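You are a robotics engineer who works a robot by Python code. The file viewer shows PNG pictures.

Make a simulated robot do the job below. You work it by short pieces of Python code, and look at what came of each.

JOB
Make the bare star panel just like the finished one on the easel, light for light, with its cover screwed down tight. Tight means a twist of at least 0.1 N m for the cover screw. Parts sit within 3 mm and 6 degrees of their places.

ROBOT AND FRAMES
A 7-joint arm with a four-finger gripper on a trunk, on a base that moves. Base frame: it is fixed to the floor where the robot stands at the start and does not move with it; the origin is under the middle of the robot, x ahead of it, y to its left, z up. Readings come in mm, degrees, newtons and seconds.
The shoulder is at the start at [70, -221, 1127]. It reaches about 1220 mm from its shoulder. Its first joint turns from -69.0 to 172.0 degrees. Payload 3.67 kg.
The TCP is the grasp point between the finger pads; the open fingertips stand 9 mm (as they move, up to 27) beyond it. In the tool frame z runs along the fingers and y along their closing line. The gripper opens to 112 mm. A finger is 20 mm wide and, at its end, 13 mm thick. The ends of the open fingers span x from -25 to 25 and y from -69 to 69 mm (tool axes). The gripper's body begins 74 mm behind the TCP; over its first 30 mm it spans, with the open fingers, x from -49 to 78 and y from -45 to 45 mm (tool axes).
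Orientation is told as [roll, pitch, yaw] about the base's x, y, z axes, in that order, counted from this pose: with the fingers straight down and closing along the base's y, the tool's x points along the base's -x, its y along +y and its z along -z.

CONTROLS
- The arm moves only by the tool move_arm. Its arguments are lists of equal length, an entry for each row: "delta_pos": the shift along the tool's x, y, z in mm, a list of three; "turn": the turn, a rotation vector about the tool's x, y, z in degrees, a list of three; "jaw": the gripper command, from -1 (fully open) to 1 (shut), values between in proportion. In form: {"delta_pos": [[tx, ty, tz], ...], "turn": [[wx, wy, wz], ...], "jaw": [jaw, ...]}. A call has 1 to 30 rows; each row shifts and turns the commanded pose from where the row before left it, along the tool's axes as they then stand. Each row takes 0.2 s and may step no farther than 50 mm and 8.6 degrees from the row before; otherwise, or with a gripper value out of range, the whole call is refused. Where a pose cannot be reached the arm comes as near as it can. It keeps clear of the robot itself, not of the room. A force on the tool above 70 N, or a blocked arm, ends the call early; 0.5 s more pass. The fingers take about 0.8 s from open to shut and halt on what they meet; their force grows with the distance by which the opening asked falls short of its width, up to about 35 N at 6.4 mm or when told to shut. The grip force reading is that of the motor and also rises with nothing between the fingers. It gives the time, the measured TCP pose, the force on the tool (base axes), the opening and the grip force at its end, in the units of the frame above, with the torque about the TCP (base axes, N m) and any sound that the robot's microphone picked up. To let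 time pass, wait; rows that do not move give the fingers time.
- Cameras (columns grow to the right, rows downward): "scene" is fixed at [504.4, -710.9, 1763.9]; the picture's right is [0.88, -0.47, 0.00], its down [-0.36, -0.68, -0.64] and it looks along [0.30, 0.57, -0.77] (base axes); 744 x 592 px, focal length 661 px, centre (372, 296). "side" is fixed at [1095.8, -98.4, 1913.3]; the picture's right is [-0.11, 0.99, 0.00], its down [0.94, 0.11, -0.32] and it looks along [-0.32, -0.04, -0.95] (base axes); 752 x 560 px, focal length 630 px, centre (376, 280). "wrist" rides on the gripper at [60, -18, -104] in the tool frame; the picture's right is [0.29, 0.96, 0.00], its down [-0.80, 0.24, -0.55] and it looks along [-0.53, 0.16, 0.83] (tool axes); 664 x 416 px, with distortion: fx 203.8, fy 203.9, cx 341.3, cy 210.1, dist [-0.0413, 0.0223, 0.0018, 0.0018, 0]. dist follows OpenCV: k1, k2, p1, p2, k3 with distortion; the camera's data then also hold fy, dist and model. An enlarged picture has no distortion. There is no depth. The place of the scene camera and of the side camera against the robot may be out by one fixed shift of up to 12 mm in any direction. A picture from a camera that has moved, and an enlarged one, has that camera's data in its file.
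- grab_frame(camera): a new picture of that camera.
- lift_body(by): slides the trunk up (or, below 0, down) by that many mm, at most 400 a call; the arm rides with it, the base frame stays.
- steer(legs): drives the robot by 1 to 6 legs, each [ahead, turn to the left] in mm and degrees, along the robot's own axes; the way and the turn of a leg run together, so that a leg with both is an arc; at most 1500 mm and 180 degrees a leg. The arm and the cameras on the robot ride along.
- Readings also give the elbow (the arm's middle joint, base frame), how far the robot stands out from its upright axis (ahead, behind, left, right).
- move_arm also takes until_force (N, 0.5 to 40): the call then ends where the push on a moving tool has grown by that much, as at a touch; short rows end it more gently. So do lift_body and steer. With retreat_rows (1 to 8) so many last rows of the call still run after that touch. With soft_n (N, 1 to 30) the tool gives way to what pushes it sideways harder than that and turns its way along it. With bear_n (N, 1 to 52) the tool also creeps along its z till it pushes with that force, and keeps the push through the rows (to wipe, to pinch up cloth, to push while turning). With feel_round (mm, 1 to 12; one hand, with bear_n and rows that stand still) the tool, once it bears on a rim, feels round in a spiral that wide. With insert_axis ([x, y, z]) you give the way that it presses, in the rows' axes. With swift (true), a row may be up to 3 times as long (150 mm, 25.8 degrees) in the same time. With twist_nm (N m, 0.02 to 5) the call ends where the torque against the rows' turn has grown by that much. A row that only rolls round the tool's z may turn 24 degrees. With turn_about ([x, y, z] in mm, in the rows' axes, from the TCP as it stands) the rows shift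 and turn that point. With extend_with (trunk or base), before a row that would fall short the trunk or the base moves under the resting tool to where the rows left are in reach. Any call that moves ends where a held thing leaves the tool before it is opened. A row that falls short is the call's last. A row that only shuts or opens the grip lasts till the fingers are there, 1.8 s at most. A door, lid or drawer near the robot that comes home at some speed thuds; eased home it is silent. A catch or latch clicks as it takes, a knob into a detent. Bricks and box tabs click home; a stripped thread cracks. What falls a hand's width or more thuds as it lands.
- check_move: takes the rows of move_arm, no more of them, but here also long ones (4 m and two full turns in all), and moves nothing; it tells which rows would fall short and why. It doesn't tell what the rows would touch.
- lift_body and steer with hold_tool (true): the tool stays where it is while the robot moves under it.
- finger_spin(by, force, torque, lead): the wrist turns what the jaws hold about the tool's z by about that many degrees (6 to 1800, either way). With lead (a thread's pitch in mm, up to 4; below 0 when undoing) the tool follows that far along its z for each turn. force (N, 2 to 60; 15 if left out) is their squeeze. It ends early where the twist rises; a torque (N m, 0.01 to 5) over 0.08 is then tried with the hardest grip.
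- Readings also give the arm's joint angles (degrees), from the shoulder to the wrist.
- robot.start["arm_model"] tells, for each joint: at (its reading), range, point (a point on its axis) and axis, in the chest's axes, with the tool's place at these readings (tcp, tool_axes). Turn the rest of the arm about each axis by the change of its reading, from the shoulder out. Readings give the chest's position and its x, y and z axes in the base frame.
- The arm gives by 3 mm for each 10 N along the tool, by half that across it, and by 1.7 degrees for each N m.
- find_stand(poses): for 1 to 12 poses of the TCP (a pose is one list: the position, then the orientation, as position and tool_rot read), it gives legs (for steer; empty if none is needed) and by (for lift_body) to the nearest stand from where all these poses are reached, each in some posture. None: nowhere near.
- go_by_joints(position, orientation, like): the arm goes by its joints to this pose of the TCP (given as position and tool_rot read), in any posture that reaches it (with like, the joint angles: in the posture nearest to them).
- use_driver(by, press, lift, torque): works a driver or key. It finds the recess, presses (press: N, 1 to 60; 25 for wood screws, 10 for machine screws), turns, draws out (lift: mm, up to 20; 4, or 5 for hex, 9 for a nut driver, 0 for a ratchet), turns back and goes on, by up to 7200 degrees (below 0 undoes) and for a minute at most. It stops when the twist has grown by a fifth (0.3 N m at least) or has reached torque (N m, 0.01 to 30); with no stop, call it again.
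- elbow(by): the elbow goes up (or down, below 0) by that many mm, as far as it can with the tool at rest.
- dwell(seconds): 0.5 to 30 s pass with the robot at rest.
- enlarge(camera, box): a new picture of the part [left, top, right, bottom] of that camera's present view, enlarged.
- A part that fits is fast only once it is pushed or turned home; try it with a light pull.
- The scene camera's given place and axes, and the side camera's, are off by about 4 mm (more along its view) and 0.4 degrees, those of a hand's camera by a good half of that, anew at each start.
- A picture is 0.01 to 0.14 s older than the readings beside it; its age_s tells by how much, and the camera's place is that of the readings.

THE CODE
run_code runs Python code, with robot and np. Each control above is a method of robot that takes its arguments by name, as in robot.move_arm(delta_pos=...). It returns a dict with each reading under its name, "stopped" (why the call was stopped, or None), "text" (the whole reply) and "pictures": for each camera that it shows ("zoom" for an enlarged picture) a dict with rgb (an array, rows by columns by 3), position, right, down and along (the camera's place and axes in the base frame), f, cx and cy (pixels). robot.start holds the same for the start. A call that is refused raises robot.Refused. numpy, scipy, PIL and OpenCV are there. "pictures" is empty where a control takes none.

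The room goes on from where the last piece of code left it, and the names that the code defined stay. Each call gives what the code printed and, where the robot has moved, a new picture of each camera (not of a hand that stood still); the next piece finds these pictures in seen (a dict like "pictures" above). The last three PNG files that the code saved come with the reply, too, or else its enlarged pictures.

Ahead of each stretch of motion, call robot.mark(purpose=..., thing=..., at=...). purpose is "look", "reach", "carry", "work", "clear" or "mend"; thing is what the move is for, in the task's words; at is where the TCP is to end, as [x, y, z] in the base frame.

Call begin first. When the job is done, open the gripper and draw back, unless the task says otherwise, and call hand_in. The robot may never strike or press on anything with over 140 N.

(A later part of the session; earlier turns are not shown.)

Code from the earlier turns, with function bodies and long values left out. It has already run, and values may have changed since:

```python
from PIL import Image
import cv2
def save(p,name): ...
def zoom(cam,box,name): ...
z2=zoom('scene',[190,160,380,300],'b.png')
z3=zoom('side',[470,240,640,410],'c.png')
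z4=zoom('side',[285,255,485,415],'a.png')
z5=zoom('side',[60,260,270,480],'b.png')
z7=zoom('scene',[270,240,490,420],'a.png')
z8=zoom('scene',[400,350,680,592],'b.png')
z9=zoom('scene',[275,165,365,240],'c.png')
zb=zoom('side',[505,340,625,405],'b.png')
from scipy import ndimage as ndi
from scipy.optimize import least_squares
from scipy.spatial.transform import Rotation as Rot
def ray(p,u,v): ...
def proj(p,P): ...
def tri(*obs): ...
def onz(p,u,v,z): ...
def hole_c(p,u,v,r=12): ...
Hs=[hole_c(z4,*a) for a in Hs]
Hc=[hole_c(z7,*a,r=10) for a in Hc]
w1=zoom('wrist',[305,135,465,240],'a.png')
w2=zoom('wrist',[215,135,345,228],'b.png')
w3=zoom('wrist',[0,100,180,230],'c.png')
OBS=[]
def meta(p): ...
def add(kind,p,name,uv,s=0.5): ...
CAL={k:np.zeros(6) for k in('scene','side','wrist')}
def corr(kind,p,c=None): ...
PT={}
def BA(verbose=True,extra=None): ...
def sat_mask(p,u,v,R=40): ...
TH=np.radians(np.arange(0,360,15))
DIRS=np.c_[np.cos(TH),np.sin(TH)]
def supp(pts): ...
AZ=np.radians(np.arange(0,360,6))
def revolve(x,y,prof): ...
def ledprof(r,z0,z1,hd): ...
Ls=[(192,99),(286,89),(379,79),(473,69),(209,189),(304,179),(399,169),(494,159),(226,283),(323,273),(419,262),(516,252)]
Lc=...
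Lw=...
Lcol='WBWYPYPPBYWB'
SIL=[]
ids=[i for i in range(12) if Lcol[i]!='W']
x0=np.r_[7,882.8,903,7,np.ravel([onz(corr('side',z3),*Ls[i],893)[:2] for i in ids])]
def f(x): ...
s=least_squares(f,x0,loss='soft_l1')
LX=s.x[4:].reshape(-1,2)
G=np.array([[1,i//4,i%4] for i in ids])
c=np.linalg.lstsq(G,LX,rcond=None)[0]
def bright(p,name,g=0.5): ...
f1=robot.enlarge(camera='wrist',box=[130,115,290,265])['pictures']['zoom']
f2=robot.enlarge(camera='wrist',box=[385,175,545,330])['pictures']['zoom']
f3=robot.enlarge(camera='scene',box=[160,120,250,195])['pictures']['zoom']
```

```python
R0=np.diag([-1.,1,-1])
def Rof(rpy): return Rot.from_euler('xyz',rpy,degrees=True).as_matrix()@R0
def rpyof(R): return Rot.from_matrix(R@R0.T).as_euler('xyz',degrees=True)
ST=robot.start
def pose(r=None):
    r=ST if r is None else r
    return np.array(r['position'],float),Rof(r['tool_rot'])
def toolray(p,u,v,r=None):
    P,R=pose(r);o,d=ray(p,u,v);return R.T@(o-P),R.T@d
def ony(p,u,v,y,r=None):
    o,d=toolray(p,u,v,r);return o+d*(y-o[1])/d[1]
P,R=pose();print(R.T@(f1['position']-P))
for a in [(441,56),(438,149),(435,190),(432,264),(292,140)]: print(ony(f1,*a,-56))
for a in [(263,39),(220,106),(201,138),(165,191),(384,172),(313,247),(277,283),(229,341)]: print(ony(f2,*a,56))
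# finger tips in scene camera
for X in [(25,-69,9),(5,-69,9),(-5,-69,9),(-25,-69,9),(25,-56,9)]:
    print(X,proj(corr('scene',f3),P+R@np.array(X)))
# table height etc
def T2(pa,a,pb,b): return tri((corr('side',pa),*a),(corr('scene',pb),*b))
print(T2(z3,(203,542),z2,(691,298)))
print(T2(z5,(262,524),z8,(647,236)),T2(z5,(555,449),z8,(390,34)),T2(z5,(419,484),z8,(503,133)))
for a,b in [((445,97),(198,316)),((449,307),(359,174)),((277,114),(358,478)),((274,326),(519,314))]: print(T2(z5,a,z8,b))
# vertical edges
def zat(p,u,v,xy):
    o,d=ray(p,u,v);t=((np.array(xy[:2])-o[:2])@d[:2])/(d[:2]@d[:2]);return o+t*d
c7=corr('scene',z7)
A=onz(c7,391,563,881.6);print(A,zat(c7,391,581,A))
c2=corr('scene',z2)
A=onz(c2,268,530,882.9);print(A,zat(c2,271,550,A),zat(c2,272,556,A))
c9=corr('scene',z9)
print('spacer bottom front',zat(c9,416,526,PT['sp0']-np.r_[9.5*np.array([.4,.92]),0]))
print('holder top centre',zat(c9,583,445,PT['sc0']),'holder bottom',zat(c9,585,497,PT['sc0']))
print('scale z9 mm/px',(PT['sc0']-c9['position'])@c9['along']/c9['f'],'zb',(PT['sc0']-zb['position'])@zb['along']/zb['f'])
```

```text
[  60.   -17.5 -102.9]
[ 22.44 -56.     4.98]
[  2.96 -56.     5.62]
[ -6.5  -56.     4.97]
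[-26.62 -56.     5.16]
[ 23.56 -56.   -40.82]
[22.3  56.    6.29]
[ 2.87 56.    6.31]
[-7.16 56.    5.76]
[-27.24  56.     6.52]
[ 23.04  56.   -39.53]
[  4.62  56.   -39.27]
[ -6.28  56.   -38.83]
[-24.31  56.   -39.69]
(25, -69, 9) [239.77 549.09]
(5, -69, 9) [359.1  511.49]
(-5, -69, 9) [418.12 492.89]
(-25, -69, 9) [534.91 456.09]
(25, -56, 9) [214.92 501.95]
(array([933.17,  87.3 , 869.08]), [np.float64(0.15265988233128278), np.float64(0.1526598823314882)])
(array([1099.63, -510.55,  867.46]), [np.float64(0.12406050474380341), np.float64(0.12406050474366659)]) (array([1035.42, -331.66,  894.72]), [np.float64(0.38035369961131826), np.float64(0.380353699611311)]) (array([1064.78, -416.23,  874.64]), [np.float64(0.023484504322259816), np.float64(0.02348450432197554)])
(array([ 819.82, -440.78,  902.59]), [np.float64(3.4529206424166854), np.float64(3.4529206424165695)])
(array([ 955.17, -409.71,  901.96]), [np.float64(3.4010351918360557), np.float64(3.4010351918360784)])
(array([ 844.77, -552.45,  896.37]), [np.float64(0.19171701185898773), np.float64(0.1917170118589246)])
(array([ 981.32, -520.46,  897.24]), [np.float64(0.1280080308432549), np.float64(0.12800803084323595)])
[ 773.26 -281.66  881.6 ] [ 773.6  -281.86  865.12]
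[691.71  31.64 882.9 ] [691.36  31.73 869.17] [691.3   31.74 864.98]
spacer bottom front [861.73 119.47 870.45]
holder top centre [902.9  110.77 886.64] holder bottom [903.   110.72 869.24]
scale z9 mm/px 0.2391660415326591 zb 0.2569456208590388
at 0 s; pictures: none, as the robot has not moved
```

```python
def extra(X,C):
    r=[]
    for a,b,L in (('p0','p2',164),('p1','p3',164),('p0','p1',244),('p2','p3',244)):
        r.append((np.linalg.norm(X[a]-X[b])-L)/1.0)
    return np.array(r)
YAW=13.0
U=np.array([np.cos(np.radians(YAW)),np.sin(np.radians(YAW)),0]);V=np.array([-U[1],U[0],0]);Z=np.array([0,0,1.])
RD=Rof([0,0,YAW])
LED={i:np.r_[np.array([1,i//4,i%4])@c,883] for i in range(12)}
def jw(w): return float(np.clip(1-w/56.,-1,1))
JAW=-1.0
LOG=[]
def show(r):
    print('t',r['time_s'],'P',np.array(r['position']),'rot',np.array(r['tool_rot']),'F',np.array(r['wrist_force']),'T',np.array(r['torque']),'w',r['gripper_width'],'g',r['grasp_force'],'stop',r['stopped'])
def upd(r,quiet=False):
    global ST
    ST=r;LOG.append({k:v for k,v in r.items() if k!='pictures'})
    if not quiet: show(r)
    return r
def plan(way,v=42,wr=7.5,acc=16,blend=25,start=None):
    # way: list of (P,R or None,jaw or None); returns smooth absolute poses, one per row
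    P0,Rr=pose() if start is None else start
    Ps=[P0];Rs=[Rr];Js=[JAW]
    for P,R,j in way:
        Ps.append(np.array(P,float));Rs.append(Rs[-1] if R is None else R);Js.append(Js[-1] if j is None else j)
    D=[];rv=[np.zeros(3)]
    seg=[]
    for i in range(len(way)):
        w=Rot.from_matrix(Rs[i].T@Rs[i+1]).as_rotvec()
        L=max(np.linalg.norm(Ps[i+1]-Ps[i]),np.degrees(np.linalg.norm(w))*v/wr,1e-3);seg.append((L,w))
    S=np.r_[0,np.cumsum([s[0] for s in seg])]
    def at(s):
        i=min(np.searchsorted(S,s,side='right')-1,len(seg)-1);t=(s-S[i])/seg[i][0]
        return Ps[i]+t*(Ps[i+1]-Ps[i]),Rs[i]@Rot.from_rotvec(seg[i][1]*t).as_matrix(),Js[i]+t*(Js[i+1]-Js[i])
    def sm(s):
        b=min(blend,s,S[-1]-s);p,R,j=at(s)
        if b>1e-6: p=np.mean([at(s+d)[0] for d in np.linspace(-b,b,11)],0)
        return p,R,j
    n=1
    while True:
        k=np.arange(1,n+1);st=np.minimum(np.minimum((k-.3)*acc,(n+1-k-.5)*acc),v)
        if st.sum()>=S[-1]:break
        n+=1
    ss=np.cumsum(st)/st.sum()*S[-1]
    return [sm(min(s,S[-1])) for s in ss]
def torows(poses,start=None):
    P,R=pose() if start is None else start
    dp=[];tr=[];jj=[]
    for p,r,j in poses:
        dp.append((R.T@(p-P)).tolist());tr.append(np.degrees(Rot.from_matrix(R.T@r).as_rotvec()).tolist());jj.append(float(np.clip(j,-1,1)));P,R=p,r
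    return dict(delta_pos=dp,turn=tr,jaw=jj)
def run(poses,quiet=False,**kw):
    global JAW
    rows=torows(poses)
    n=len(poses)
    for a in range(0,n,30):
        r=robot.move_arm(**{k:x[a:a+30] for k,x in rows.items()},**kw);JAW=rows['jaw'][min(a+30,n)-1]
        upd(r,quiet)
        if r['stopped']: break
    return r
def go(way,v=42,wr=7.5,acc=16,blend=25,**kw): return run(plan(way,v,wr,acc,blend),**kw)
def chk(way,**kw):
    ps=plan(way,**kw);ps=ps[::max(1,int(np.ceil(len(ps)/29)))]+[ps[-1]]
    print(robot.check_move(**torows(ps))['text'])
GX=14.5
tgt=LED[0]+GX*U+Z*95
chk([(tgt,RD,jw(30)),(PT['sc3']+GX*U+Z*30,RD,None),(PT['p3']+GX*U+Z*40,RD,None),(PT['p1']+GX*U+Z*40,RD,None)])
robot.mark(purpose='reach',thing='white light',at=(LED[0]+GX*U+Z*35).tolist())
r=go([(tgt+Z*80,RD,jw(30)),(tgt,RD,None)])
print(r['text'])
```

```text
every row is in reach
t 3.1 P [721.9  71.4 979.2] rot [ 0.   0.2 13. ] F [0.3 0.3 0. ] T [0. 0. 0.] w 30.4 g 0.1 stop None
time_s: 3.1
position: [721.9, 71.4, 979.2]
tool_rot: [0.0, 0.2, 13.0]
wrist_force: [0.3, 0.3, 0.0]
torque: [0.0, 0.0, 0.0]
gripper_width: 30.4
grasp_force: 0.1
joint angles: [142.1, -9.7, 24.1, 96.9, -10.4, -45.3, 19.1]
elbow: [411.7, -120.7, 1509.7]
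joints allow a turn about the tool's z of: [20.0, -230.0]
trunk travel left (down, up): [-575.0, 265.0]
robot x, y, heading: [-1.0, -0.3, 0.2]
stands out: [793.0, 280.0, 300.0, 300.0]
chest position: [0.3, 0.5, 1130.6]
chest axes: [[1.0, 0.0, 0.0001], [0.0, 1.0, -0.0003], [-0.0001, 0.0003, 1.0]]
at 3 s; pictures: scene, wrist, side
```

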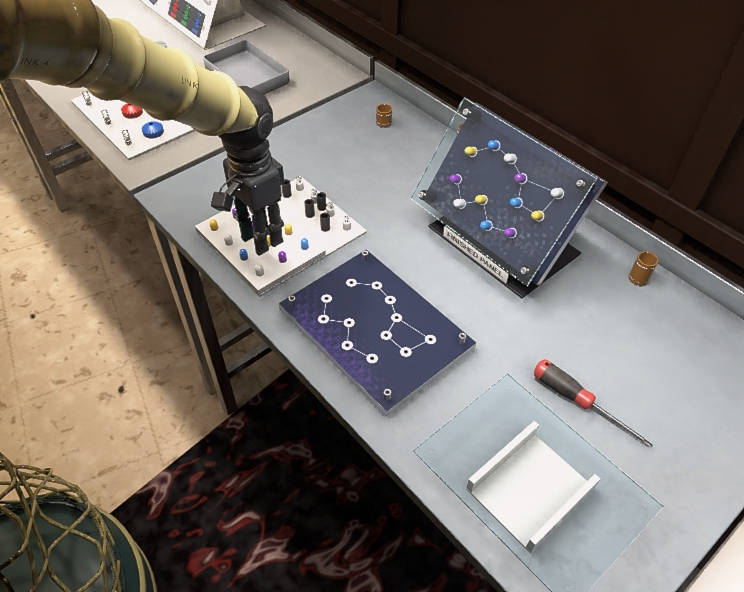

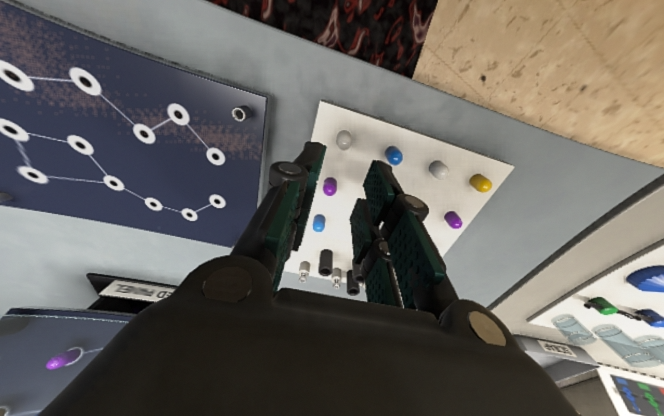

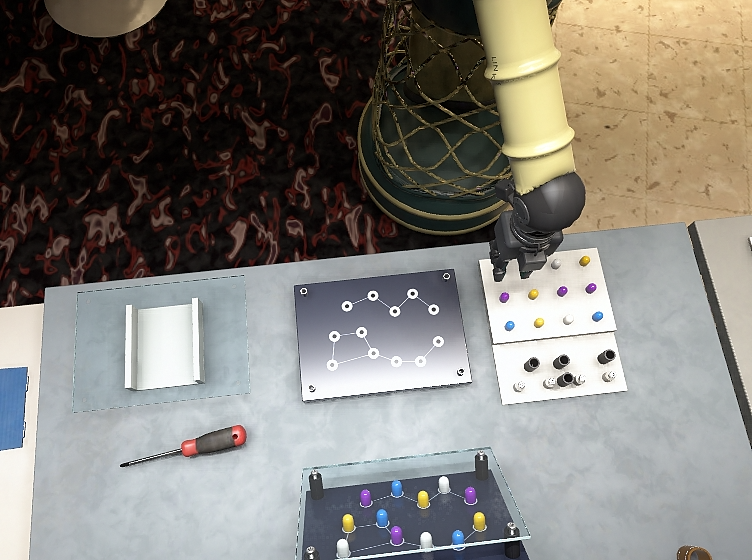

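```python
def zm(cam,box): return robot.enlarge(camera=cam,box=[int(round(b)) for b in box])['pictures']['zoom']
STa=ST
w4=zm('wrist',[0,50,270,230]);save(w4,'a.png')
w5=zm('wrist',[280,95,430,250]);bright(w5,'b.png',0.6)
s5=zm('scene',[215,190,325,280]);bright(s5,'c.png',0.6)
P,R=pose();print(R.T@(w5['position']-P),R.T@w5['along'],R.T@w5['right'])
```

```text
[  60.88  -18.56 -102.59] [-0.53  0.16  0.83] [0.29 0.96 0.  ]
at 3 s; pictures: a.png, b.png, c.png
```

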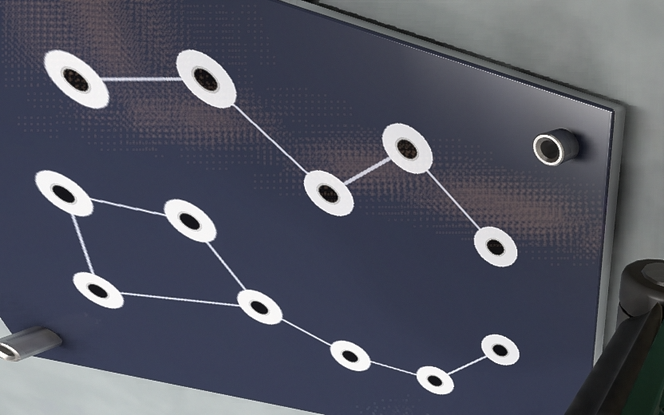

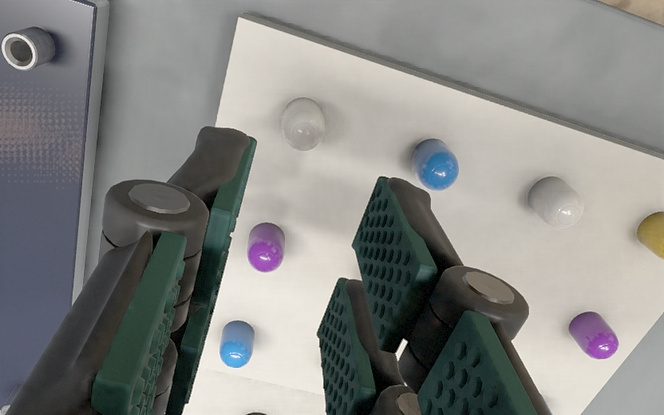

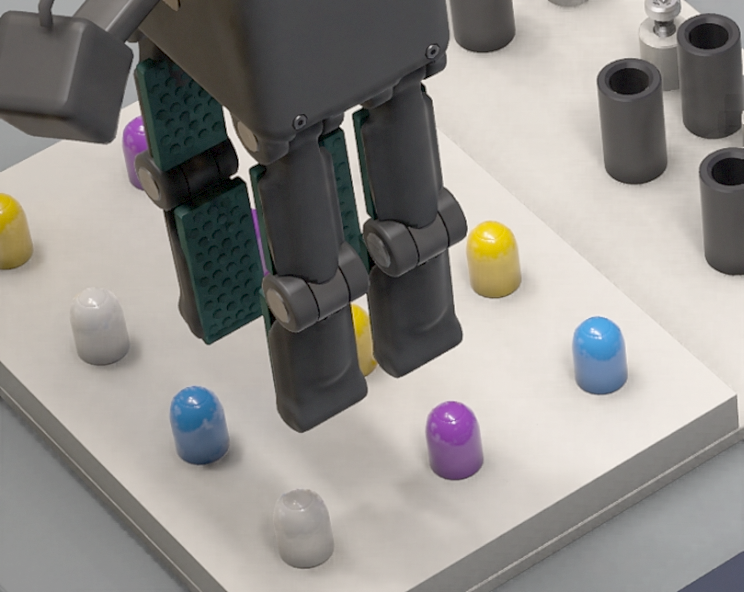

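```python
def rectify(p,X,half,res=0.1,ch=None):
    g=np.arange(-half,half+1e-6,res);xx,yy=np.meshgrid(g,g)
    Pts=np.stack([X[0]+xx,X[1]+yy,np.full_like(xx,X[2])],-1).reshape(-1,3)
    uv=proj(p,Pts).reshape(len(g),len(g),2).astype(np.float32)
    return cv2.remap(p['rgb'],uv[...,0],uv[...,1],cv2.INTER_CUBIC,borderValue=0),g
def circfit(pts,r0=None,it=4,tol=0.25):
    keep=np.ones(len(pts),bool);c=pts.mean(0)
    f=lambda x:(np.linalg.norm(pts-x[:2],axis=1)-(x[2] if r0 is None else r0))
    s=least_squares(f,np.r_[c,np.linalg.norm(pts-c,axis=1).mean()],loss='cauchy',f_scale=tol/2)
    keep=np.abs(s.fun)<tol
    return s.x[:2],(s.x[2] if r0 is None else r0),keep.mean()
def ring(p,X,rr=8.9,search=6):
    im,g=rectify(p,X,rr+search+3);gr=im.astype(np.float32).min(2)
    gg=np.arange(-rr-2,rr+2.01,.1);xx,yy=np.meshgrid(gg,gg);d=np.hypot(xx,yy)
    t=((d<rr)&(d>3.8)).astype(np.float32)
    m=cv2.matchTemplate(gr,t,cv2.TM_CCOEFF_NORMED);_,sc,_,loc=cv2.minMaxLoc(m)
    c=np.array([g[loc[0]+len(gg)//2],g[loc[1]+len(gg)//2]])
    gs=ndi.gaussian_filter(gr,1.5);rs=np.arange(rr-1.6,rr+1.6,.04);pts=[]
    for a in np.radians(np.arange(0,360,5)):
        q=c+np.outer(rs,[np.cos(a),np.sin(a)]);v=ndi.map_coordinates(gs,[(q[:,1]-g[0])/.1,(q[:,0]-g[0])/.1],order=1)
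        hi,lo=v[:8].mean(),v[-8:].mean()
        if hi-lo<30: continue
        k=np.argmax(v<(hi+lo)/2);pts.append(q[k])
    if len(pts)<40: return None
    c,r,fr=circfit(np.array(pts))
    return np.r_[X[:2]+c,X[2]],r,fr*len(pts)/72,sc
OBS=[o for o in OBS if not o[2].startswith('h')]
def addrings(kind,p,s=0.3,skip=(),pr=True):
    q=corr(kind,p);q['rgb']=p['rgb'];H,W=p['rgb'].shape[:2];out={}
    for i in range(12):
        if i in skip: continue
        u,v=proj(q,PT[f'h{i}'])
        if not(10<u<W-10 and 10<v<H-10): continue
        a=ring(q,PT[f'h{i}'])
        if a is None or a[2]<0.7 or a[3]<0.6: continue
        if pr: print(i,a[0]-PT[f'h{i}'],np.round(a[1:],2))
        add(kind,p,f'h{i}',proj(q,a[0]),s);out[i]=a[0]
    return out
addrings('side',z4,pr=False);addrings('scene',z7,pr=False);addrings('wrist',w2);addrings('wrist',w4)
add('wrist',w4,'p0',(549,149),1);add('wrist',w5,'p0',(21,48),1);add('wrist',w5,'t0',(239,17),1)
from scipy.sparse import lil_matrix
NU={}
def pkey(p): return tuple(np.round(p['position'],1))
def BA(verbose=True):
    names=sorted({o[2] for o in OBS});idx={n:i for i,n in enumerate(names)}
    X0=[PT[n] if n in PT else tri(*[(corr(k,p),*uv) for k,p,m,uv,s in OBS if m==n])[0] for n in names]
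    ks=['scene','side','wrist']
    wk=sorted({pkey(p) for k,p,*_ in OBS if k=='wrist'})
    n0=18+6*len(wk)
    x0=np.r_[np.concatenate([CAL[k] for k in ks]),np.ravel([NU.get(k,np.zeros(6)) for k in wk]),np.ravel(X0)]
    groups={}
    for k,p,n,uv,s in OBS:
        key=(k,pkey(p),p['f'],p['cx'],p['cy'])
        groups.setdefault(key,[k,p,[],[],[]]);g=groups[key];g[2].append(idx[n]);g[3].append(uv);g[4].append(s)
    def res(x,raw=False):
        C={k:x[6*i:6*i+6] for i,k in enumerate(ks)};N=x[18:n0].reshape(-1,6);X=x[n0:].reshape(-1,3);r=[]
        for k,p,ii,uv,s in groups.values():
            c=C[k]+(N[wk.index(pkey(p))] if k=='wrist' else 0)
            e=(proj(corr(k,p,c),X[ii])-np.array(uv))
            if raw: r.append((k,[names[i] for i in ii],e))
            else: r.append((e/np.array(s)[:,None]).ravel())
        if raw: return r
        for k in ('scene','side'): r.append(C[k]/np.array([8,8,8,.35,.35,.35]))
        r.append(C['wrist']/np.array([1.5,1.5,2,.2,.2,.2]))
        r.append((N/np.array([.4,.4,.4,.08,.08,.08])).ravel())
        for pre,sg in (('h',.03),('p',.1),('sp',.1),('sc',.2),('t',.1),('c',.1),('L',.2)):
            ii=[idx[n] for n in names if n.rstrip('0123456789')==pre]
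            if ii: r.append((X[ii,2]-X[ii,2].mean())/sg)
        r.append(extra({n:X[idx[n]] for n in names},C))
        return np.concatenate(r)
    s=least_squares(res,x0,loss='soft_l1',f_scale=2)
    cov=np.linalg.inv(s.jac.T@s.jac);sd=np.sqrt(np.diag(cov))
    for i,k in enumerate(ks):
        CAL[k]=s.x[6*i:6*i+6];print(k,CAL[k],sd[6*i:6*i+6])
    for i,k in enumerate(wk):
        NU[k]=s.x[18+6*i:24+6*i]
        if verbose: print('nu',NU[k])
    for n in names:
        PT[n]=s.x[n0+3*idx[n]:n0+3+3*idx[n]]
        if verbose or n in('h0','p3'): print(n,PT[n],sd[n0+3*idx[n]:n0+3+3*idx[n]])
    for k,nn,e in res(s.x,True): print(k,nn[0],len(nn),np.sqrt((e**2).mean()).round(2),end=' | ')
    print(s.cost)
BA()
for a in [(256,141),(232,233)]: print(ony(w5,*a,-15.2))
for a in [(381,177),(352,245),(341,278),(318,333)]: print(ony(w5,*a,15.2))
```

```text
0 [-0.13  0.03  0.  ] [9.16 1.   0.93]
1 [-0.15  0.12  0.  ] [9.15 0.99 0.92]
2 [-0.18  0.12  0.  ] [9.17 0.97 0.92]
5 [-0.16 -0.07  0.  ] [9.18 0.99 0.93]
6 [-0.18 -0.06  0.  ] [9.18 0.97 0.92]
7 [-0.24  0.05  0.  ] [9.19 0.99 0.93]
8 [-0.23  0.1   0.  ] [9.2  0.99 0.91]
0 [-0.6   0.95  0.  ] [9.14 1.   0.93]
1 [-0.61  1.17  0.  ] [9.12 0.99 0.91]
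2 [-0.74  1.14  0.  ] [9.14 0.97 0.91]
3 [-0.69  1.38  0.  ] [9.13 0.99 0.92]
4 [-0.82  1.4   0.  ] [9.15 1.   0.92]
5 [-0.72  0.73  0.  ] [9.17 1.   0.93]
6 [-0.86  0.71  0.  ] [9.18 0.97 0.92]
7 [-0.93  0.87  0.  ] [9.2  0.99 0.92]
8 [-0.93  0.97  0.  ] [9.2  0.99 0.9 ]
9 [-0.93  1.16  0.  ] [9.18 0.99 0.91]
10 [-1.02  1.23  0.  ] [9.19 1.   0.92]
11 [-1.13  1.01  0.  ] [9.2  1.   0.92]
scene [ 9.09  4.42  0.46  0.05  0.2  -0.42] [2.99 2.26 2.69 0.08 0.13 0.13]
side [-5.62 -2.95  2.98  0.15  0.1  -0.07] [2.74 3.47 2.34 0.16 0.12 0.15]
wrist [ 0.46 -0.27 -0.7   0.08  0.06  0.05] [1.39 1.41 1.87 0.08 0.1  0.14]
nu [ 0.19  0.03 -0.06 -0.01 -0.01  0.02]
nu [-0.15 -0.05  0.03  0.03  0.02 -0.01]
c0 [ 792.83 -378.59  899.58] [2.02 1.8  2.04]
c1 [ 847.33 -615.64  899.58] [2.48 2.13 2.04]
c2 [ 951.75 -341.53  899.58] [2.08 1.93 2.04]
c3 [1006.94 -579.39  899.58] [2.51 2.24 2.04]
h0 [788.13 -39.01 880.35] [1.61 1.53 1.97]
h1 [764.2  -77.31 880.34] [1.62 1.52 1.97]
h10 [ 853.91 -200.2   880.34] [1.77 1.66 1.97]
h11 [ 902.37 -197.22  880.34] [1.81 1.71 1.97]
h2 [ 799.04 -104.14  880.34] [1.65 1.56 1.97]
h3 [ 775.55 -144.42  880.34] [1.68 1.56 1.97]
h4 [ 799.47 -186.09  880.34] [1.73 1.61 1.97]
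h5 [842.58 -26.48 880.35] [1.64 1.57 1.97]
h6 [879.36 -52.85 880.34] [1.68 1.61 1.97]
h7 [884.43 -92.66 880.34] [1.71 1.63 1.97]
h8 [ 875.01 -131.74  880.34] [1.72 1.64 1.97]
h9 [ 841.65 -155.84  880.34] [1.72 1.62 1.97]
k0 [ 771.2  -364.38  896.74] [2.11 1.89 2.35]
k1 [1028.87 -592.16  899.38] [2.66 2.38 2.4 ]
p0 [730.87 -23.03 896.1 ] [1.59 1.5  1.99]
p1 [ 786.13 -260.7   896.13] [1.84 1.66 2.  ]
p2 [890.8   13.62 896.12] [1.68 1.64 1.99]
p3 [ 945.66 -223.87  896.13] [1.88 1.79 2.  ]
sc0 [902.09 111.5  897.91] [1.7  1.65 2.01]
sc1 [891.02 160.08 897.9 ] [1.71 1.65 2.01]
sc2 [879.58 208.56 897.89] [1.73 1.65 2.01]
sc3 [868.54 257.46 897.9 ] [1.76 1.66 2.01]
sp0 [865.01 128.81 902.29] [1.67 1.61 1.99]
sp1 [854.7  177.3  902.28] [1.69 1.61 1.99]
sp2 [883.77 184.37 902.29] [1.71 1.64 1.99]
sp3 [837.41 251.06 902.28] [1.73 1.62 1.99]
t0 [690.38  32.09 881.81] [1.56 1.48 2.02]
t1 [643.43 235.81 881.8 ] [1.64 1.55 2.02]
t2 [788.73 269.39 881.8 ] [1.73 1.62 2.02]
t3 [835.92  65.29 881.81] [1.66 1.59 2.02]
side p0 16 0.29 | scene p0 16 0.31 | wrist p0 9 0.18 | side sp0 8 0.3 | scene sp0 8 0.64 | wrist sp0 12 0.58 | side t0 4 0.32 | scene t0 4 0.5 | side c0 6 0.79 | scene c0 6 0.5 | wrist c0 3 0.75 | wrist h0 13 0.09 | wrist p0 2 1.31 | 19.1218769619108
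[-17.58 -15.2  158.19]
[-74.79 -15.2  171.  ]
[22.05 15.2  27.47]
[ 1.4  15.2  29.26]
[-8.1  15.2  27.04]
[-28.71  15.2   28.1 ]
at 3 s; pictures: none, as the robot has not moved
```

```python
al=np.array([-60,18,94.]);al/=np.linalg.norm(al);ri=np.array([18,60,0.]);ri/=np.linalg.norm(ri);dn=np.cross(al,ri)
MC=np.array([ri,dn,al]).T;PC=np.array([60,-18,-104.])
def tcam(p,c=None):
    q=dict(p);q['position']=PC;q['right'],q['down'],q['along']=MC.T
    return corr('wrist',q,c)
def campose(p):
    M=np.array([p['right'],p['down'],p['along']]).T;U_,_,Vt=np.linalg.svd(M);R=U_@Vt@MC.T
    return np.asarray(p['position'])-R@PC,R
for p in (w1,w5): P,R=campose(p);print(P,rpyof(R))
f4=zm('wrist',[295,130,405,240]);bright(f4,'a.png',0.5)
s6=zm('side',[480,225,560,290]);bright(s6,'b.png',0.6)
```

```text
[ 634.32   27.91 1208.16] [-0.04  0.03  0.07]
[721.13  70.52 977.74] [-0.06  0.23 12.99]
at 3 s; pictures: a.png, b.png
```

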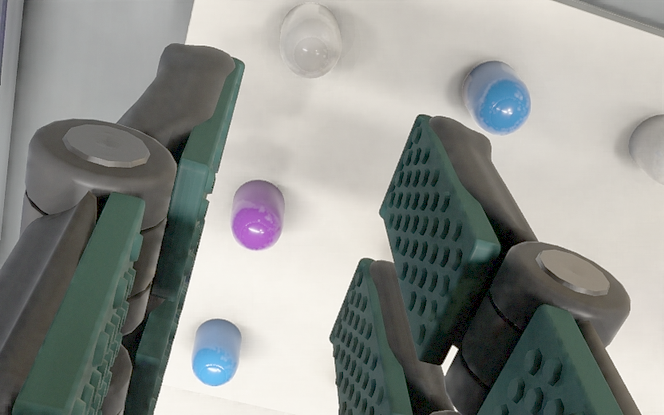

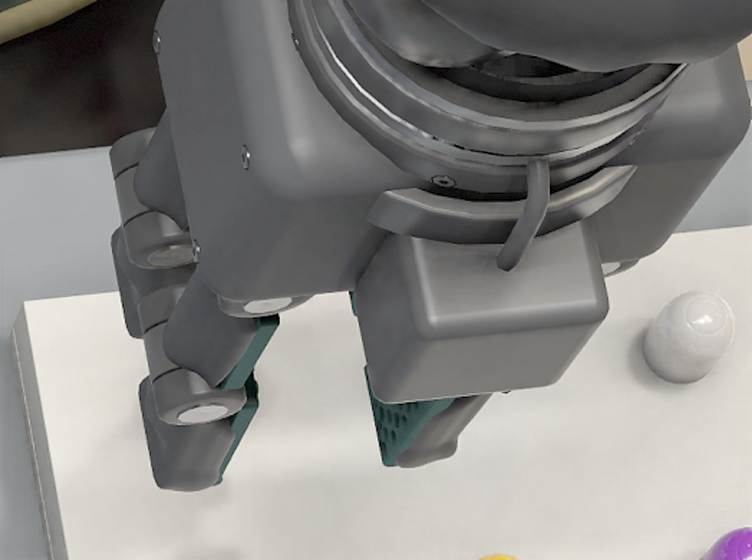

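```python
FO=[]
for a,k in zip([(442,54),(439,150),(436,189),(433,265)],range(4)): FO.append((meta(f1),a,k,-1,112,0))
for a,k in zip([(263,38),(219,106),(201,137),(164,191)],range(4)): FO.append((meta(f2),a,k,1,112,0))
for a,k in zip([(419,114),(379,213),(361,258),(330,338)],range(4)): FO.append((meta(f4),a,k,1,30.4,1))
for a,k in zip([(245,63),(211,194)],range(2)): FO.append((meta(f4),a,k,-1,30.4,1))
def ff(x):
    c=x[:6];a,b,e=x[6:9];zz=x[9:11];r=[]
    for p,uv,k,sg,w,iz in FO:
        r.append(proj(tcam(p,c),[[a,b,-b,-a][k],sg*(w/2+e),zz[iz]])-uv)
    r=[np.ravel(r)/1.0,(c-CAL['wrist'])/np.array([1.5,1.5,2,.08,.1,.14]),[(a+b-30)/.5,(zz[0]-9)/.5,(e-.5)/.5]]
    return np.concatenate(r)
s=least_squares(ff,np.r_[CAL['wrist'],25,5,.5,9,27]);print(s.x,np.sqrt(np.diag(np.linalg.inv(s.jac.T@s.jac))));print(s.fun)
print(MC@s.x[:3],MC@CAL['wrist'][:3])
```

```text
[ 1.32 -3.55  1.78  0.08  0.03  0.25 24.95  4.12 -0.03  8.67 24.36] [0.24 0.33 0.52 0.08 0.09 0.07 0.11 0.09 0.11 0.48 0.55]
[ -0.4    0.53  -1.48   4.03   0.11  -0.64  -0.03  -0.12  -0.54  -1.88  -1.96   2.08   0.07  -3.63   0.9   -0.33  -0.2    1.52  -1.85   7.95   1.42
   0.23  -1.1    5.08  -0.3    1.37   4.77 -16.25   0.58  -2.18   1.24  -0.02  -0.28   1.38  -1.86  -0.66  -1.06]
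[2.26 0.7  3.45] [ 0.72  0.27 -0.43]
at 3 s; pictures: none, as the robot has not moved
```

```python
for i,a in ((1,(436,165)),(4,(266,247)),(8,(237,343)),(7,(594,335))):
    SIL.append((i,'wrist',meta(w5),supp(sat_mask(w5,*a,R=40))))
def wcorr(k,p): return corr(k,p,CAL[k]+(NU.get(pkey(p),0) if k=='wrist' else 0))
def f(x):
    r=[]
    u=np.array([np.cos(x[7]),np.sin(x[7])]);v=np.array([-u[1],u[0]])
    for i,k,p,s in SIL:
        xy=x[5:7]+x[8]*(u*(i//4)+v*(i%4));r.append(supp(proj(wcorr(k,p),revolve(*xy,ledprof(*x[:4]))))+x[4]-s)
    return np.concatenate(r)
s=least_squares(f,[6.5,882,903,6.5,0,708,66,np.radians(13),50],loss='soft_l1');print(s.x,np.degrees(s.x[7]),np.sqrt(np.mean(s.fun**2)))
x=s.x;u=np.array([np.cos(x[7]),np.sin(x[7])]);v=np.array([-u[1],u[0]])
LED={i:np.r_[x[5:7]+x[8]*(u*(i//4)+v*(i%4)),881.8] for i in range(12)}
def wpose():
    return campose(robot.grab_frame(camera='wrist')['pictures']['wrist'])
a=robot.grab_frame(camera='wrist');print(a.keys(),a.get('position'),a['pictures'].keys(),campose(a['pictures']['wrist'])[0])
```

```text
[  6.23 882.5  903.01   5.37   0.52 707.45  66.29   0.23  49.86] 12.949977036567194 1.574089208775232
dict_keys(['stopped', 'text', 'taken', 'pictures']) None dict_keys(['wrist']) [721.13  70.52 977.74]
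at 3 s; pictures: none, as the robot has not moved
```

```python
def rpose(r=None):
    r=ST if r is None else r
    return np.array(r['position'],float),Rof(r['tool_rot'])
def pose(r=None):
    r=ST if r is None else r
    p=r.get('pictures',{}).get('wrist')
    if p is None:
        p=robot.grab_frame(camera='wrist')['pictures']['wrist'];r.setdefault('pictures',{})['wrist']=p
    return campose(p)
tgt=LED[0]+GX*U+Z*32
r=go([(tgt,RD,jw(26))],v=30,acc=12)
print(tgt,pose()[0],rpyof(pose()[1]))
STb=ST
w6=zm('wrist',[295,130,405,240]);bright(w6,'a.png',0.6)
s7=zm('scene',[235,225,305,290]);bright(s7,'b.png',0.6)
w7=zm('wrist',[0,30,280,230]);save(w7,'c.png')
```

```text
t 4.6 P [724.1  69.5 912.8] rot [ 0.1 -0.4 13. ] F [-0.8  0.3  0.4] T [-0.02 -0.02 -0.02] w 27.0 g 0.0 stop None
[721.57  69.55 913.8 ] [722.54  68.16 912.83] [ 0.08 -0.38 13.04]
at 5 s; pictures: scene, wrist, side, a.png, b.png, c.png
```

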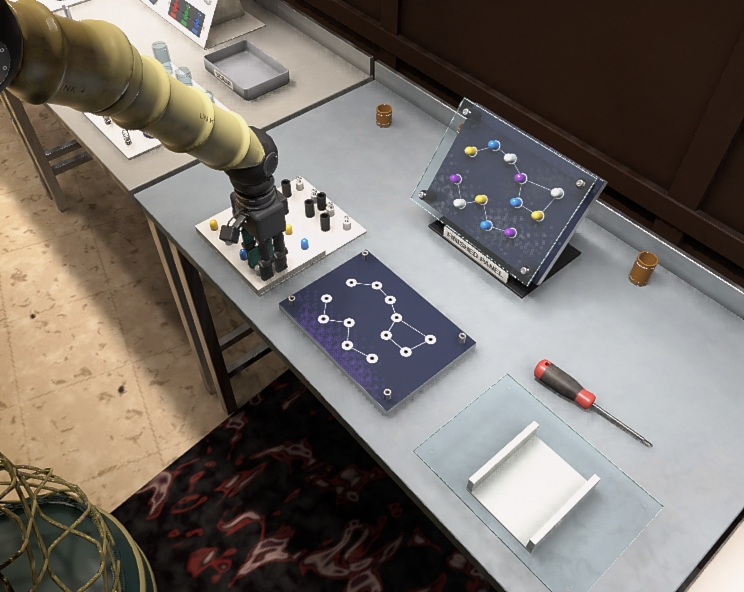

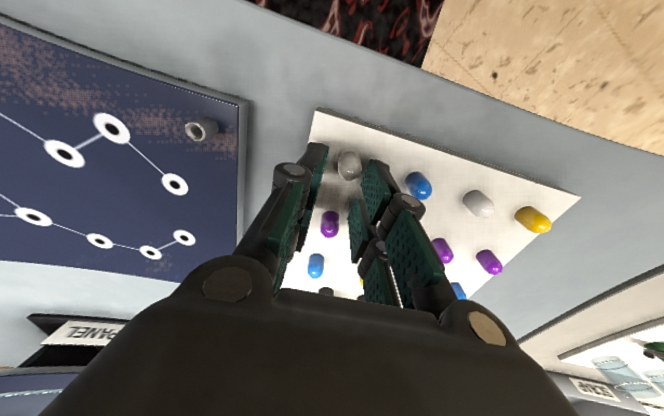

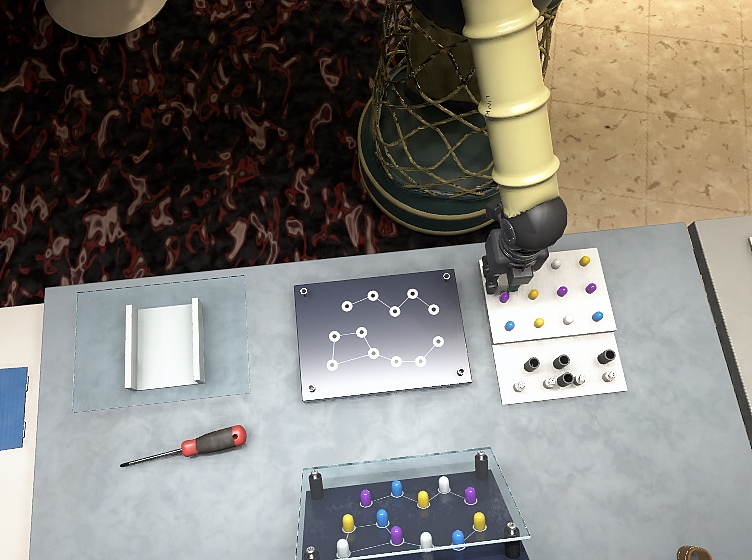

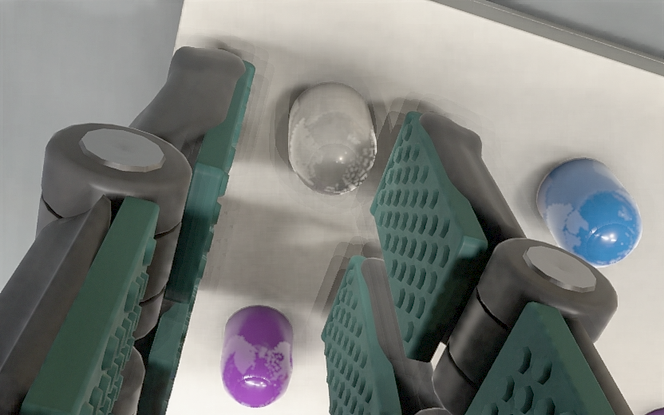

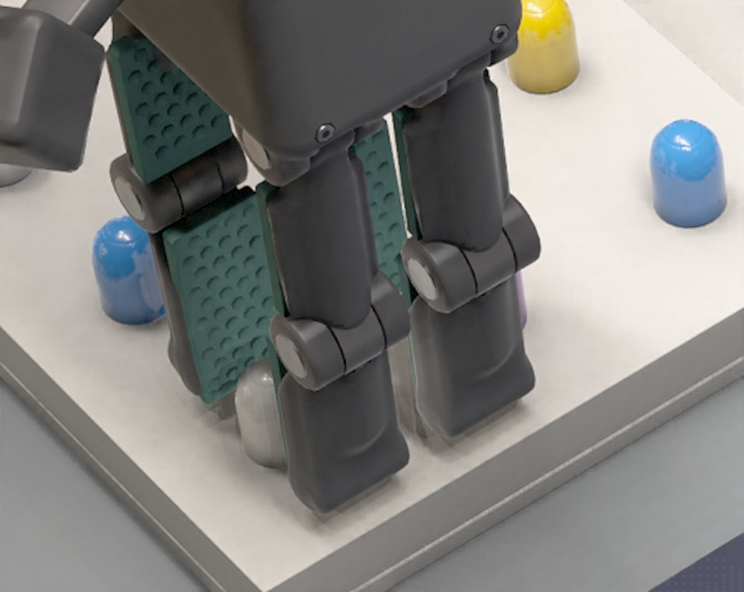

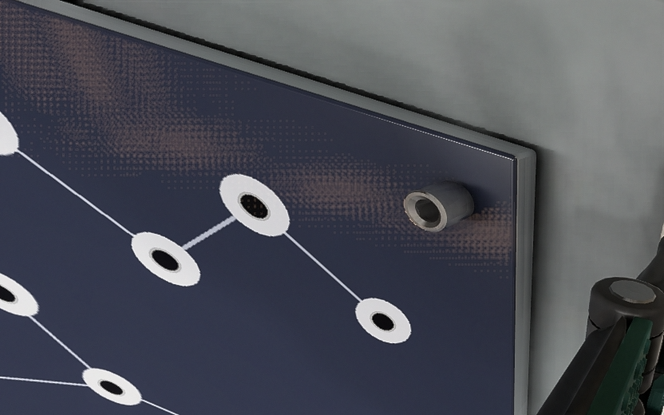

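```python
addrings('wrist',w7)
add('wrist',w7,'p0',(424,212),1)
BA(False);print(NU)
P,R=pose();print('LED in tool',R.T@(LED[0]-P))
def overlay(p,pts,name,g=0.6,kind='wrist',col=(255,0,0),tool=False):
    im=((p['rgb']/255.)**g*255).astype(np.uint8).copy()
    q=tcam(p) if tool else wcorr(kind,p)
    for a in pts:
        a=np.atleast_2d(a);uv=proj(q,a)
        if len(uv)>3: cv2.polylines(im,[cv2.convexHull((uv*16).astype(np.int32))],True,col,1,cv2.LINE_AA,4)
        else:
            for b in uv: cv2.drawMarker(im,(int(round(b[0])),int(round(b[1]))),col,cv2.MARKER_CROSS,8,1)
    Image.fromarray(im).save(name)
overlay(w6,[revolve(*LED[i][:2],ledprof(6.5,881.8,903,6.5)) for i in (0,1,4)]+[P+R@np.array([x,y,27]) for x in(25,5,-5,-25) for y in(-13.5,13.5)],'a.png')
```

```text
0 [0.55 0.18 0.  ] [9.2  1.   0.92]
1 [0.52 0.13 0.  ] [9.18 0.99 0.9 ]
2 [0.58 0.13 0.  ] [9.19 0.99 0.9 ]
8 [0.7  0.14 0.  ] [9.24 0.99 0.89]
scene [ 9.14  4.1   0.33  0.04  0.2  -0.43] [2.98 2.22 2.64 0.08 0.13 0.13]
side [-5.39 -2.68  2.67  0.16  0.1  -0.08] [2.72 3.44 2.27 0.16 0.12 0.15]
wrist [ 0.61 -0.27 -0.73  0.07  0.05  0.05] [1.39 1.4  1.86 0.08 0.1  0.13]
h0 [788.29 -38.81 880.41] [1.59 1.5  1.92]
p3 [ 945.85 -223.71  896.4 ] [1.84 1.76 1.94]
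side p0 16 0.26 | scene p0 16 0.23 | wrist p0 9 0.18 | side sp0 8 0.3 | scene sp0 8 0.64 | wrist sp0 12 0.58 | side t0 4 0.32 | scene t0 4 0.5 | side c0 6 0.79 | scene c0 6 0.5 | wrist c0 3 0.75 | wrist h0 13 0.16 | wrist p0 2 1.61 | wrist h0 5 0.42 | 20.918920162947284
{(np.float64(574.4), np.float64(9.9), np.float64(1312.2)): array([ 0.19,  0.07, -0.04, -0.02, -0.01,  0.02]), (np.float64(667.1), np.float64(39.7), np.float64(1082.0)): array([-0.21,  0.1 ,  0.08,  0.02,  0.03, -0.02]), (np.float64(667.5), np.float64(36.8), np.float64(1016.4)): array([ 0.06, -0.2 , -0.07,  0.02, -0.02,  0.02])}
LED in tool [15.33  1.54 30.93]
at 5 s; pictures: a.png
```

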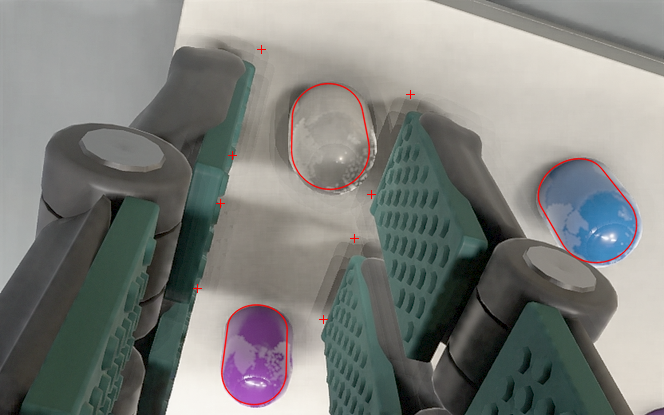

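```python
def rel(dps,jaws,turns=None,quiet=False,**kw):
    global JAW
    n=len(dps);jaws=[float(j) for j in (jaws if np.ndim(jaws) else [jaws]*n)]
    r=robot.move_arm(delta_pos=[list(map(float,d)) for d in dps],turn=[[0,0,0]]*n if turns is None else [list(map(float,t)) for t in turns],jaw=jaws,**kw);JAW=jaws[-1]
    return upd(r,quiet)
r=rel([[0,1.7,0],[0,0,0],[0,0,0]],[jw(20),jw(6),jw(6)])
print(pose()[0],rpyof(pose()[1]))
w8=zm('wrist',[295,130,405,240]);bright(w8,'a.png',0.6)
s8=zm('scene',[235,225,305,290]);bright(s8,'b.png',0.6)
```

```text
t 5.4 P [722.7  69.3 913.5] rot [ 0.1 -0.4 13. ] F [ 0.2  0.  -0.2] T [ 0.01 -0.01  0.01] w 15.2 g 27.7 stop None
[723.06  69.87 911.91] [ 0.08 -0.37 12.95]
at 5 s; pictures: scene, wrist, side, a.png, b.png
```

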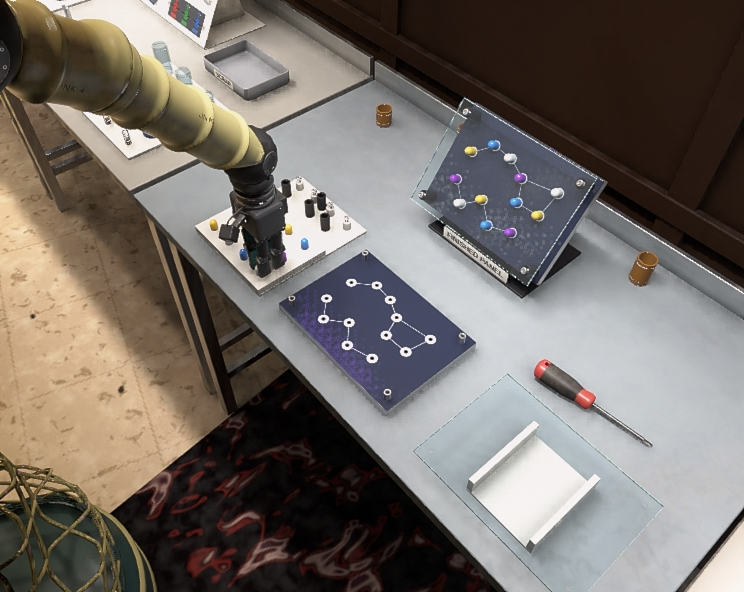

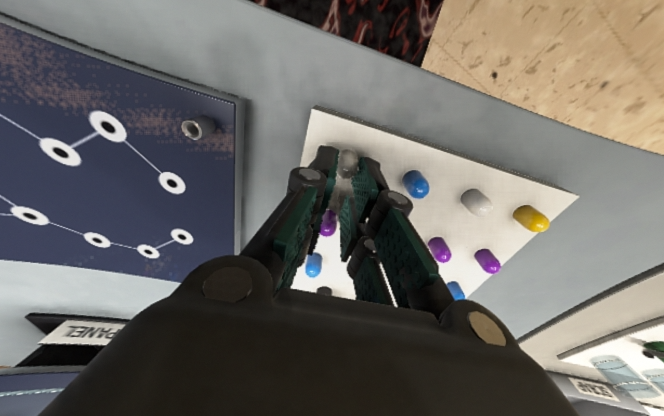

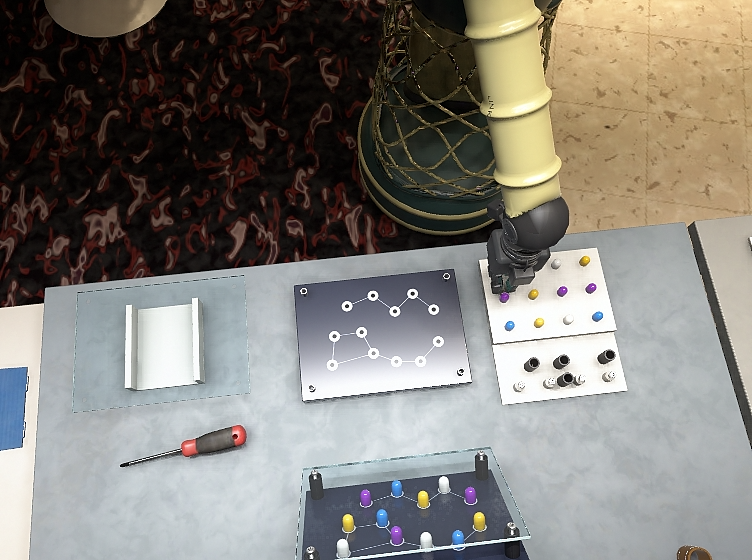

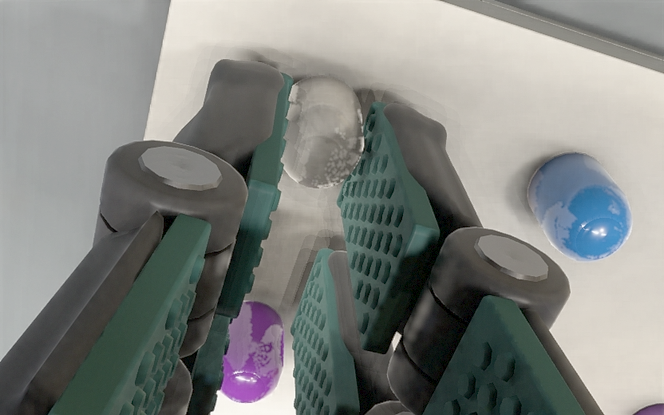

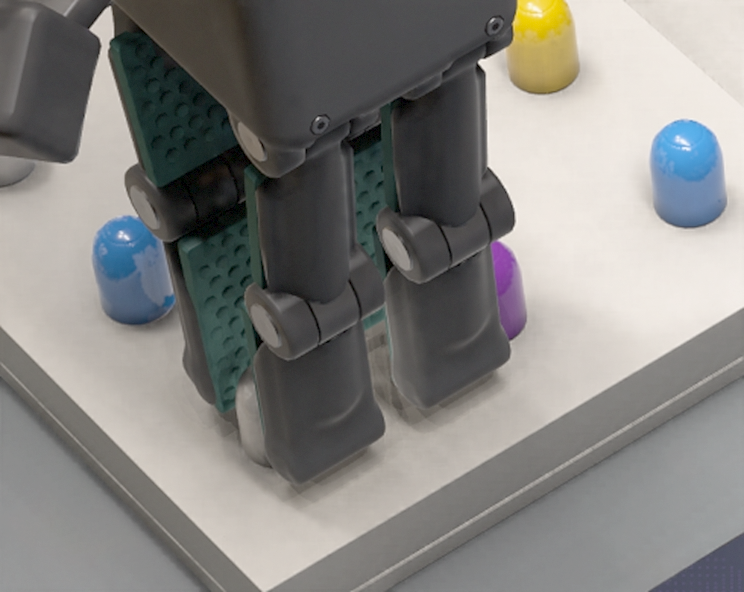

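```python
def locate(p_list=None,boxes=None,pr=False,use=None):
    # wrist camera pose from the panel's rings (translation free, rotation close to the reading)
    p0=robot.grab_frame(camera='wrist')['pictures']['wrist'];q0=corr('wrist',p0)
    obs=[]
    for i in range(12):
        if use is not None and i not in use: continue
        X=PT[f'h{i}']
        if (X-q0['position'])@q0['along']<20: continue
        uv=proj(q0,revolve(X[0],X[1],[(17,X[2])]))
        lo,hi=uv.min(0),uv.max(0);cu=proj(q0,X)
        if not(15<cu[0]<649 and 15<cu[1]<300): continue
        cc=(lo+hi)/2;h=max((hi-lo)[1]/2,(hi-lo)[0]/2/1.6,35)
        box=[max(cc[0]-1.6*h,0),max(cc[1]-h,0),min(cc[0]+1.6*h,664),min(cc[1]+h,416)]
        p=zm('wrist',box);q=corr('wrist',p);q['rgb']=p['rgb']
        a=ring(q,X,rr=9.18,search=4)
        if a is None or a[2]<0.6 or a[3]<0.6 or abs(a[1]-9.18)>.3: continue
        obs.append((i,meta(p),proj(q,a[0])))
    if len(obs)<2: return None
    def f(c):
        r=[(proj(corr('wrist',p,CAL['wrist']+c),PT[f'h{i}'])-uv)/p['f']/0.0005 for i,p,uv in obs]
        return np.r_[np.ravel(r),c/np.array([.7,.7,.7,.08,.08,.08])]
    s=least_squares(f,np.zeros(6),loss='soft_l1')
    NU[pkey(p0)]=s.x
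    P,R=campose(corr('wrist',p0,s.x))
    if pr: print('rings',[o[0] for o in obs],'nu',s.x,'rms',np.sqrt(np.mean(s.fun**2)).round(2),'P',P,rpyof(R))
    return P,R,obs
Pg,Rg,_=locate(pr=True)
HOLD=Rg.T@(LED[0]-Pg);print('light base in tool',HOLD)
P,R=pose()
H=lambda i:PT[f'h{i}']
tgt=H(1)-RD@HOLD+Z*26
robot.mark(purpose='carry',thing='white light',at=(H(1)-RD@HOLD).tolist())
r=go([(P+Z*52,RD,None),(tgt+Z*28,RD,None),(tgt,RD,None)],v=40,acc=11,blend=22)
print(tgt);L=locate(pr=True)
w9=zm('wrist',[295,110,405,220]);bright(w9,'a.png',0.6)
u,v=proj(corr('scene',robot.start['pictures']['scene']),H(1)+Z*25)
s9=zm('scene',[u-35,v-30,u+35,v+30]);bright(s9,'b.png',0.6)
u,v=proj(corr('side',robot.start['pictures']['side']),H(1)+Z*25)
s10=zm('side',[u-40,v-30,u+40,v+30]);bright(s10,'c.png',0.6)
```

```text
rings [0, 1, 2, 5, 6, 7, 8] nu [ 0.62  0.22 -1.14  0.02  0.   -0.04] rms 0.46 P [722.32  70.17 912.96] [ 0.05 -0.36 12.99]
light base in tool [15.56 -0.47 31.07]
t 7.9 P [780.  -73.6 937.8] rot [ 0.   0.2 13. ] F [-0.5  0.  -0.5] T [ 0.    0.   -0.05] w 15.2 g 29.0 stop None
[779.4  -73.16 937.48]
rings [3, 4, 8, 9, 10, 11] nu [ 0.5  -0.09  0.22  0.03  0.02  0.  ] rms 0.32 P [779.47 -73.68 937.16] [ 0.01  0.3  13.03]
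at 8 s; pictures: scene, wrist, side, a.png, b.png, c.png
```

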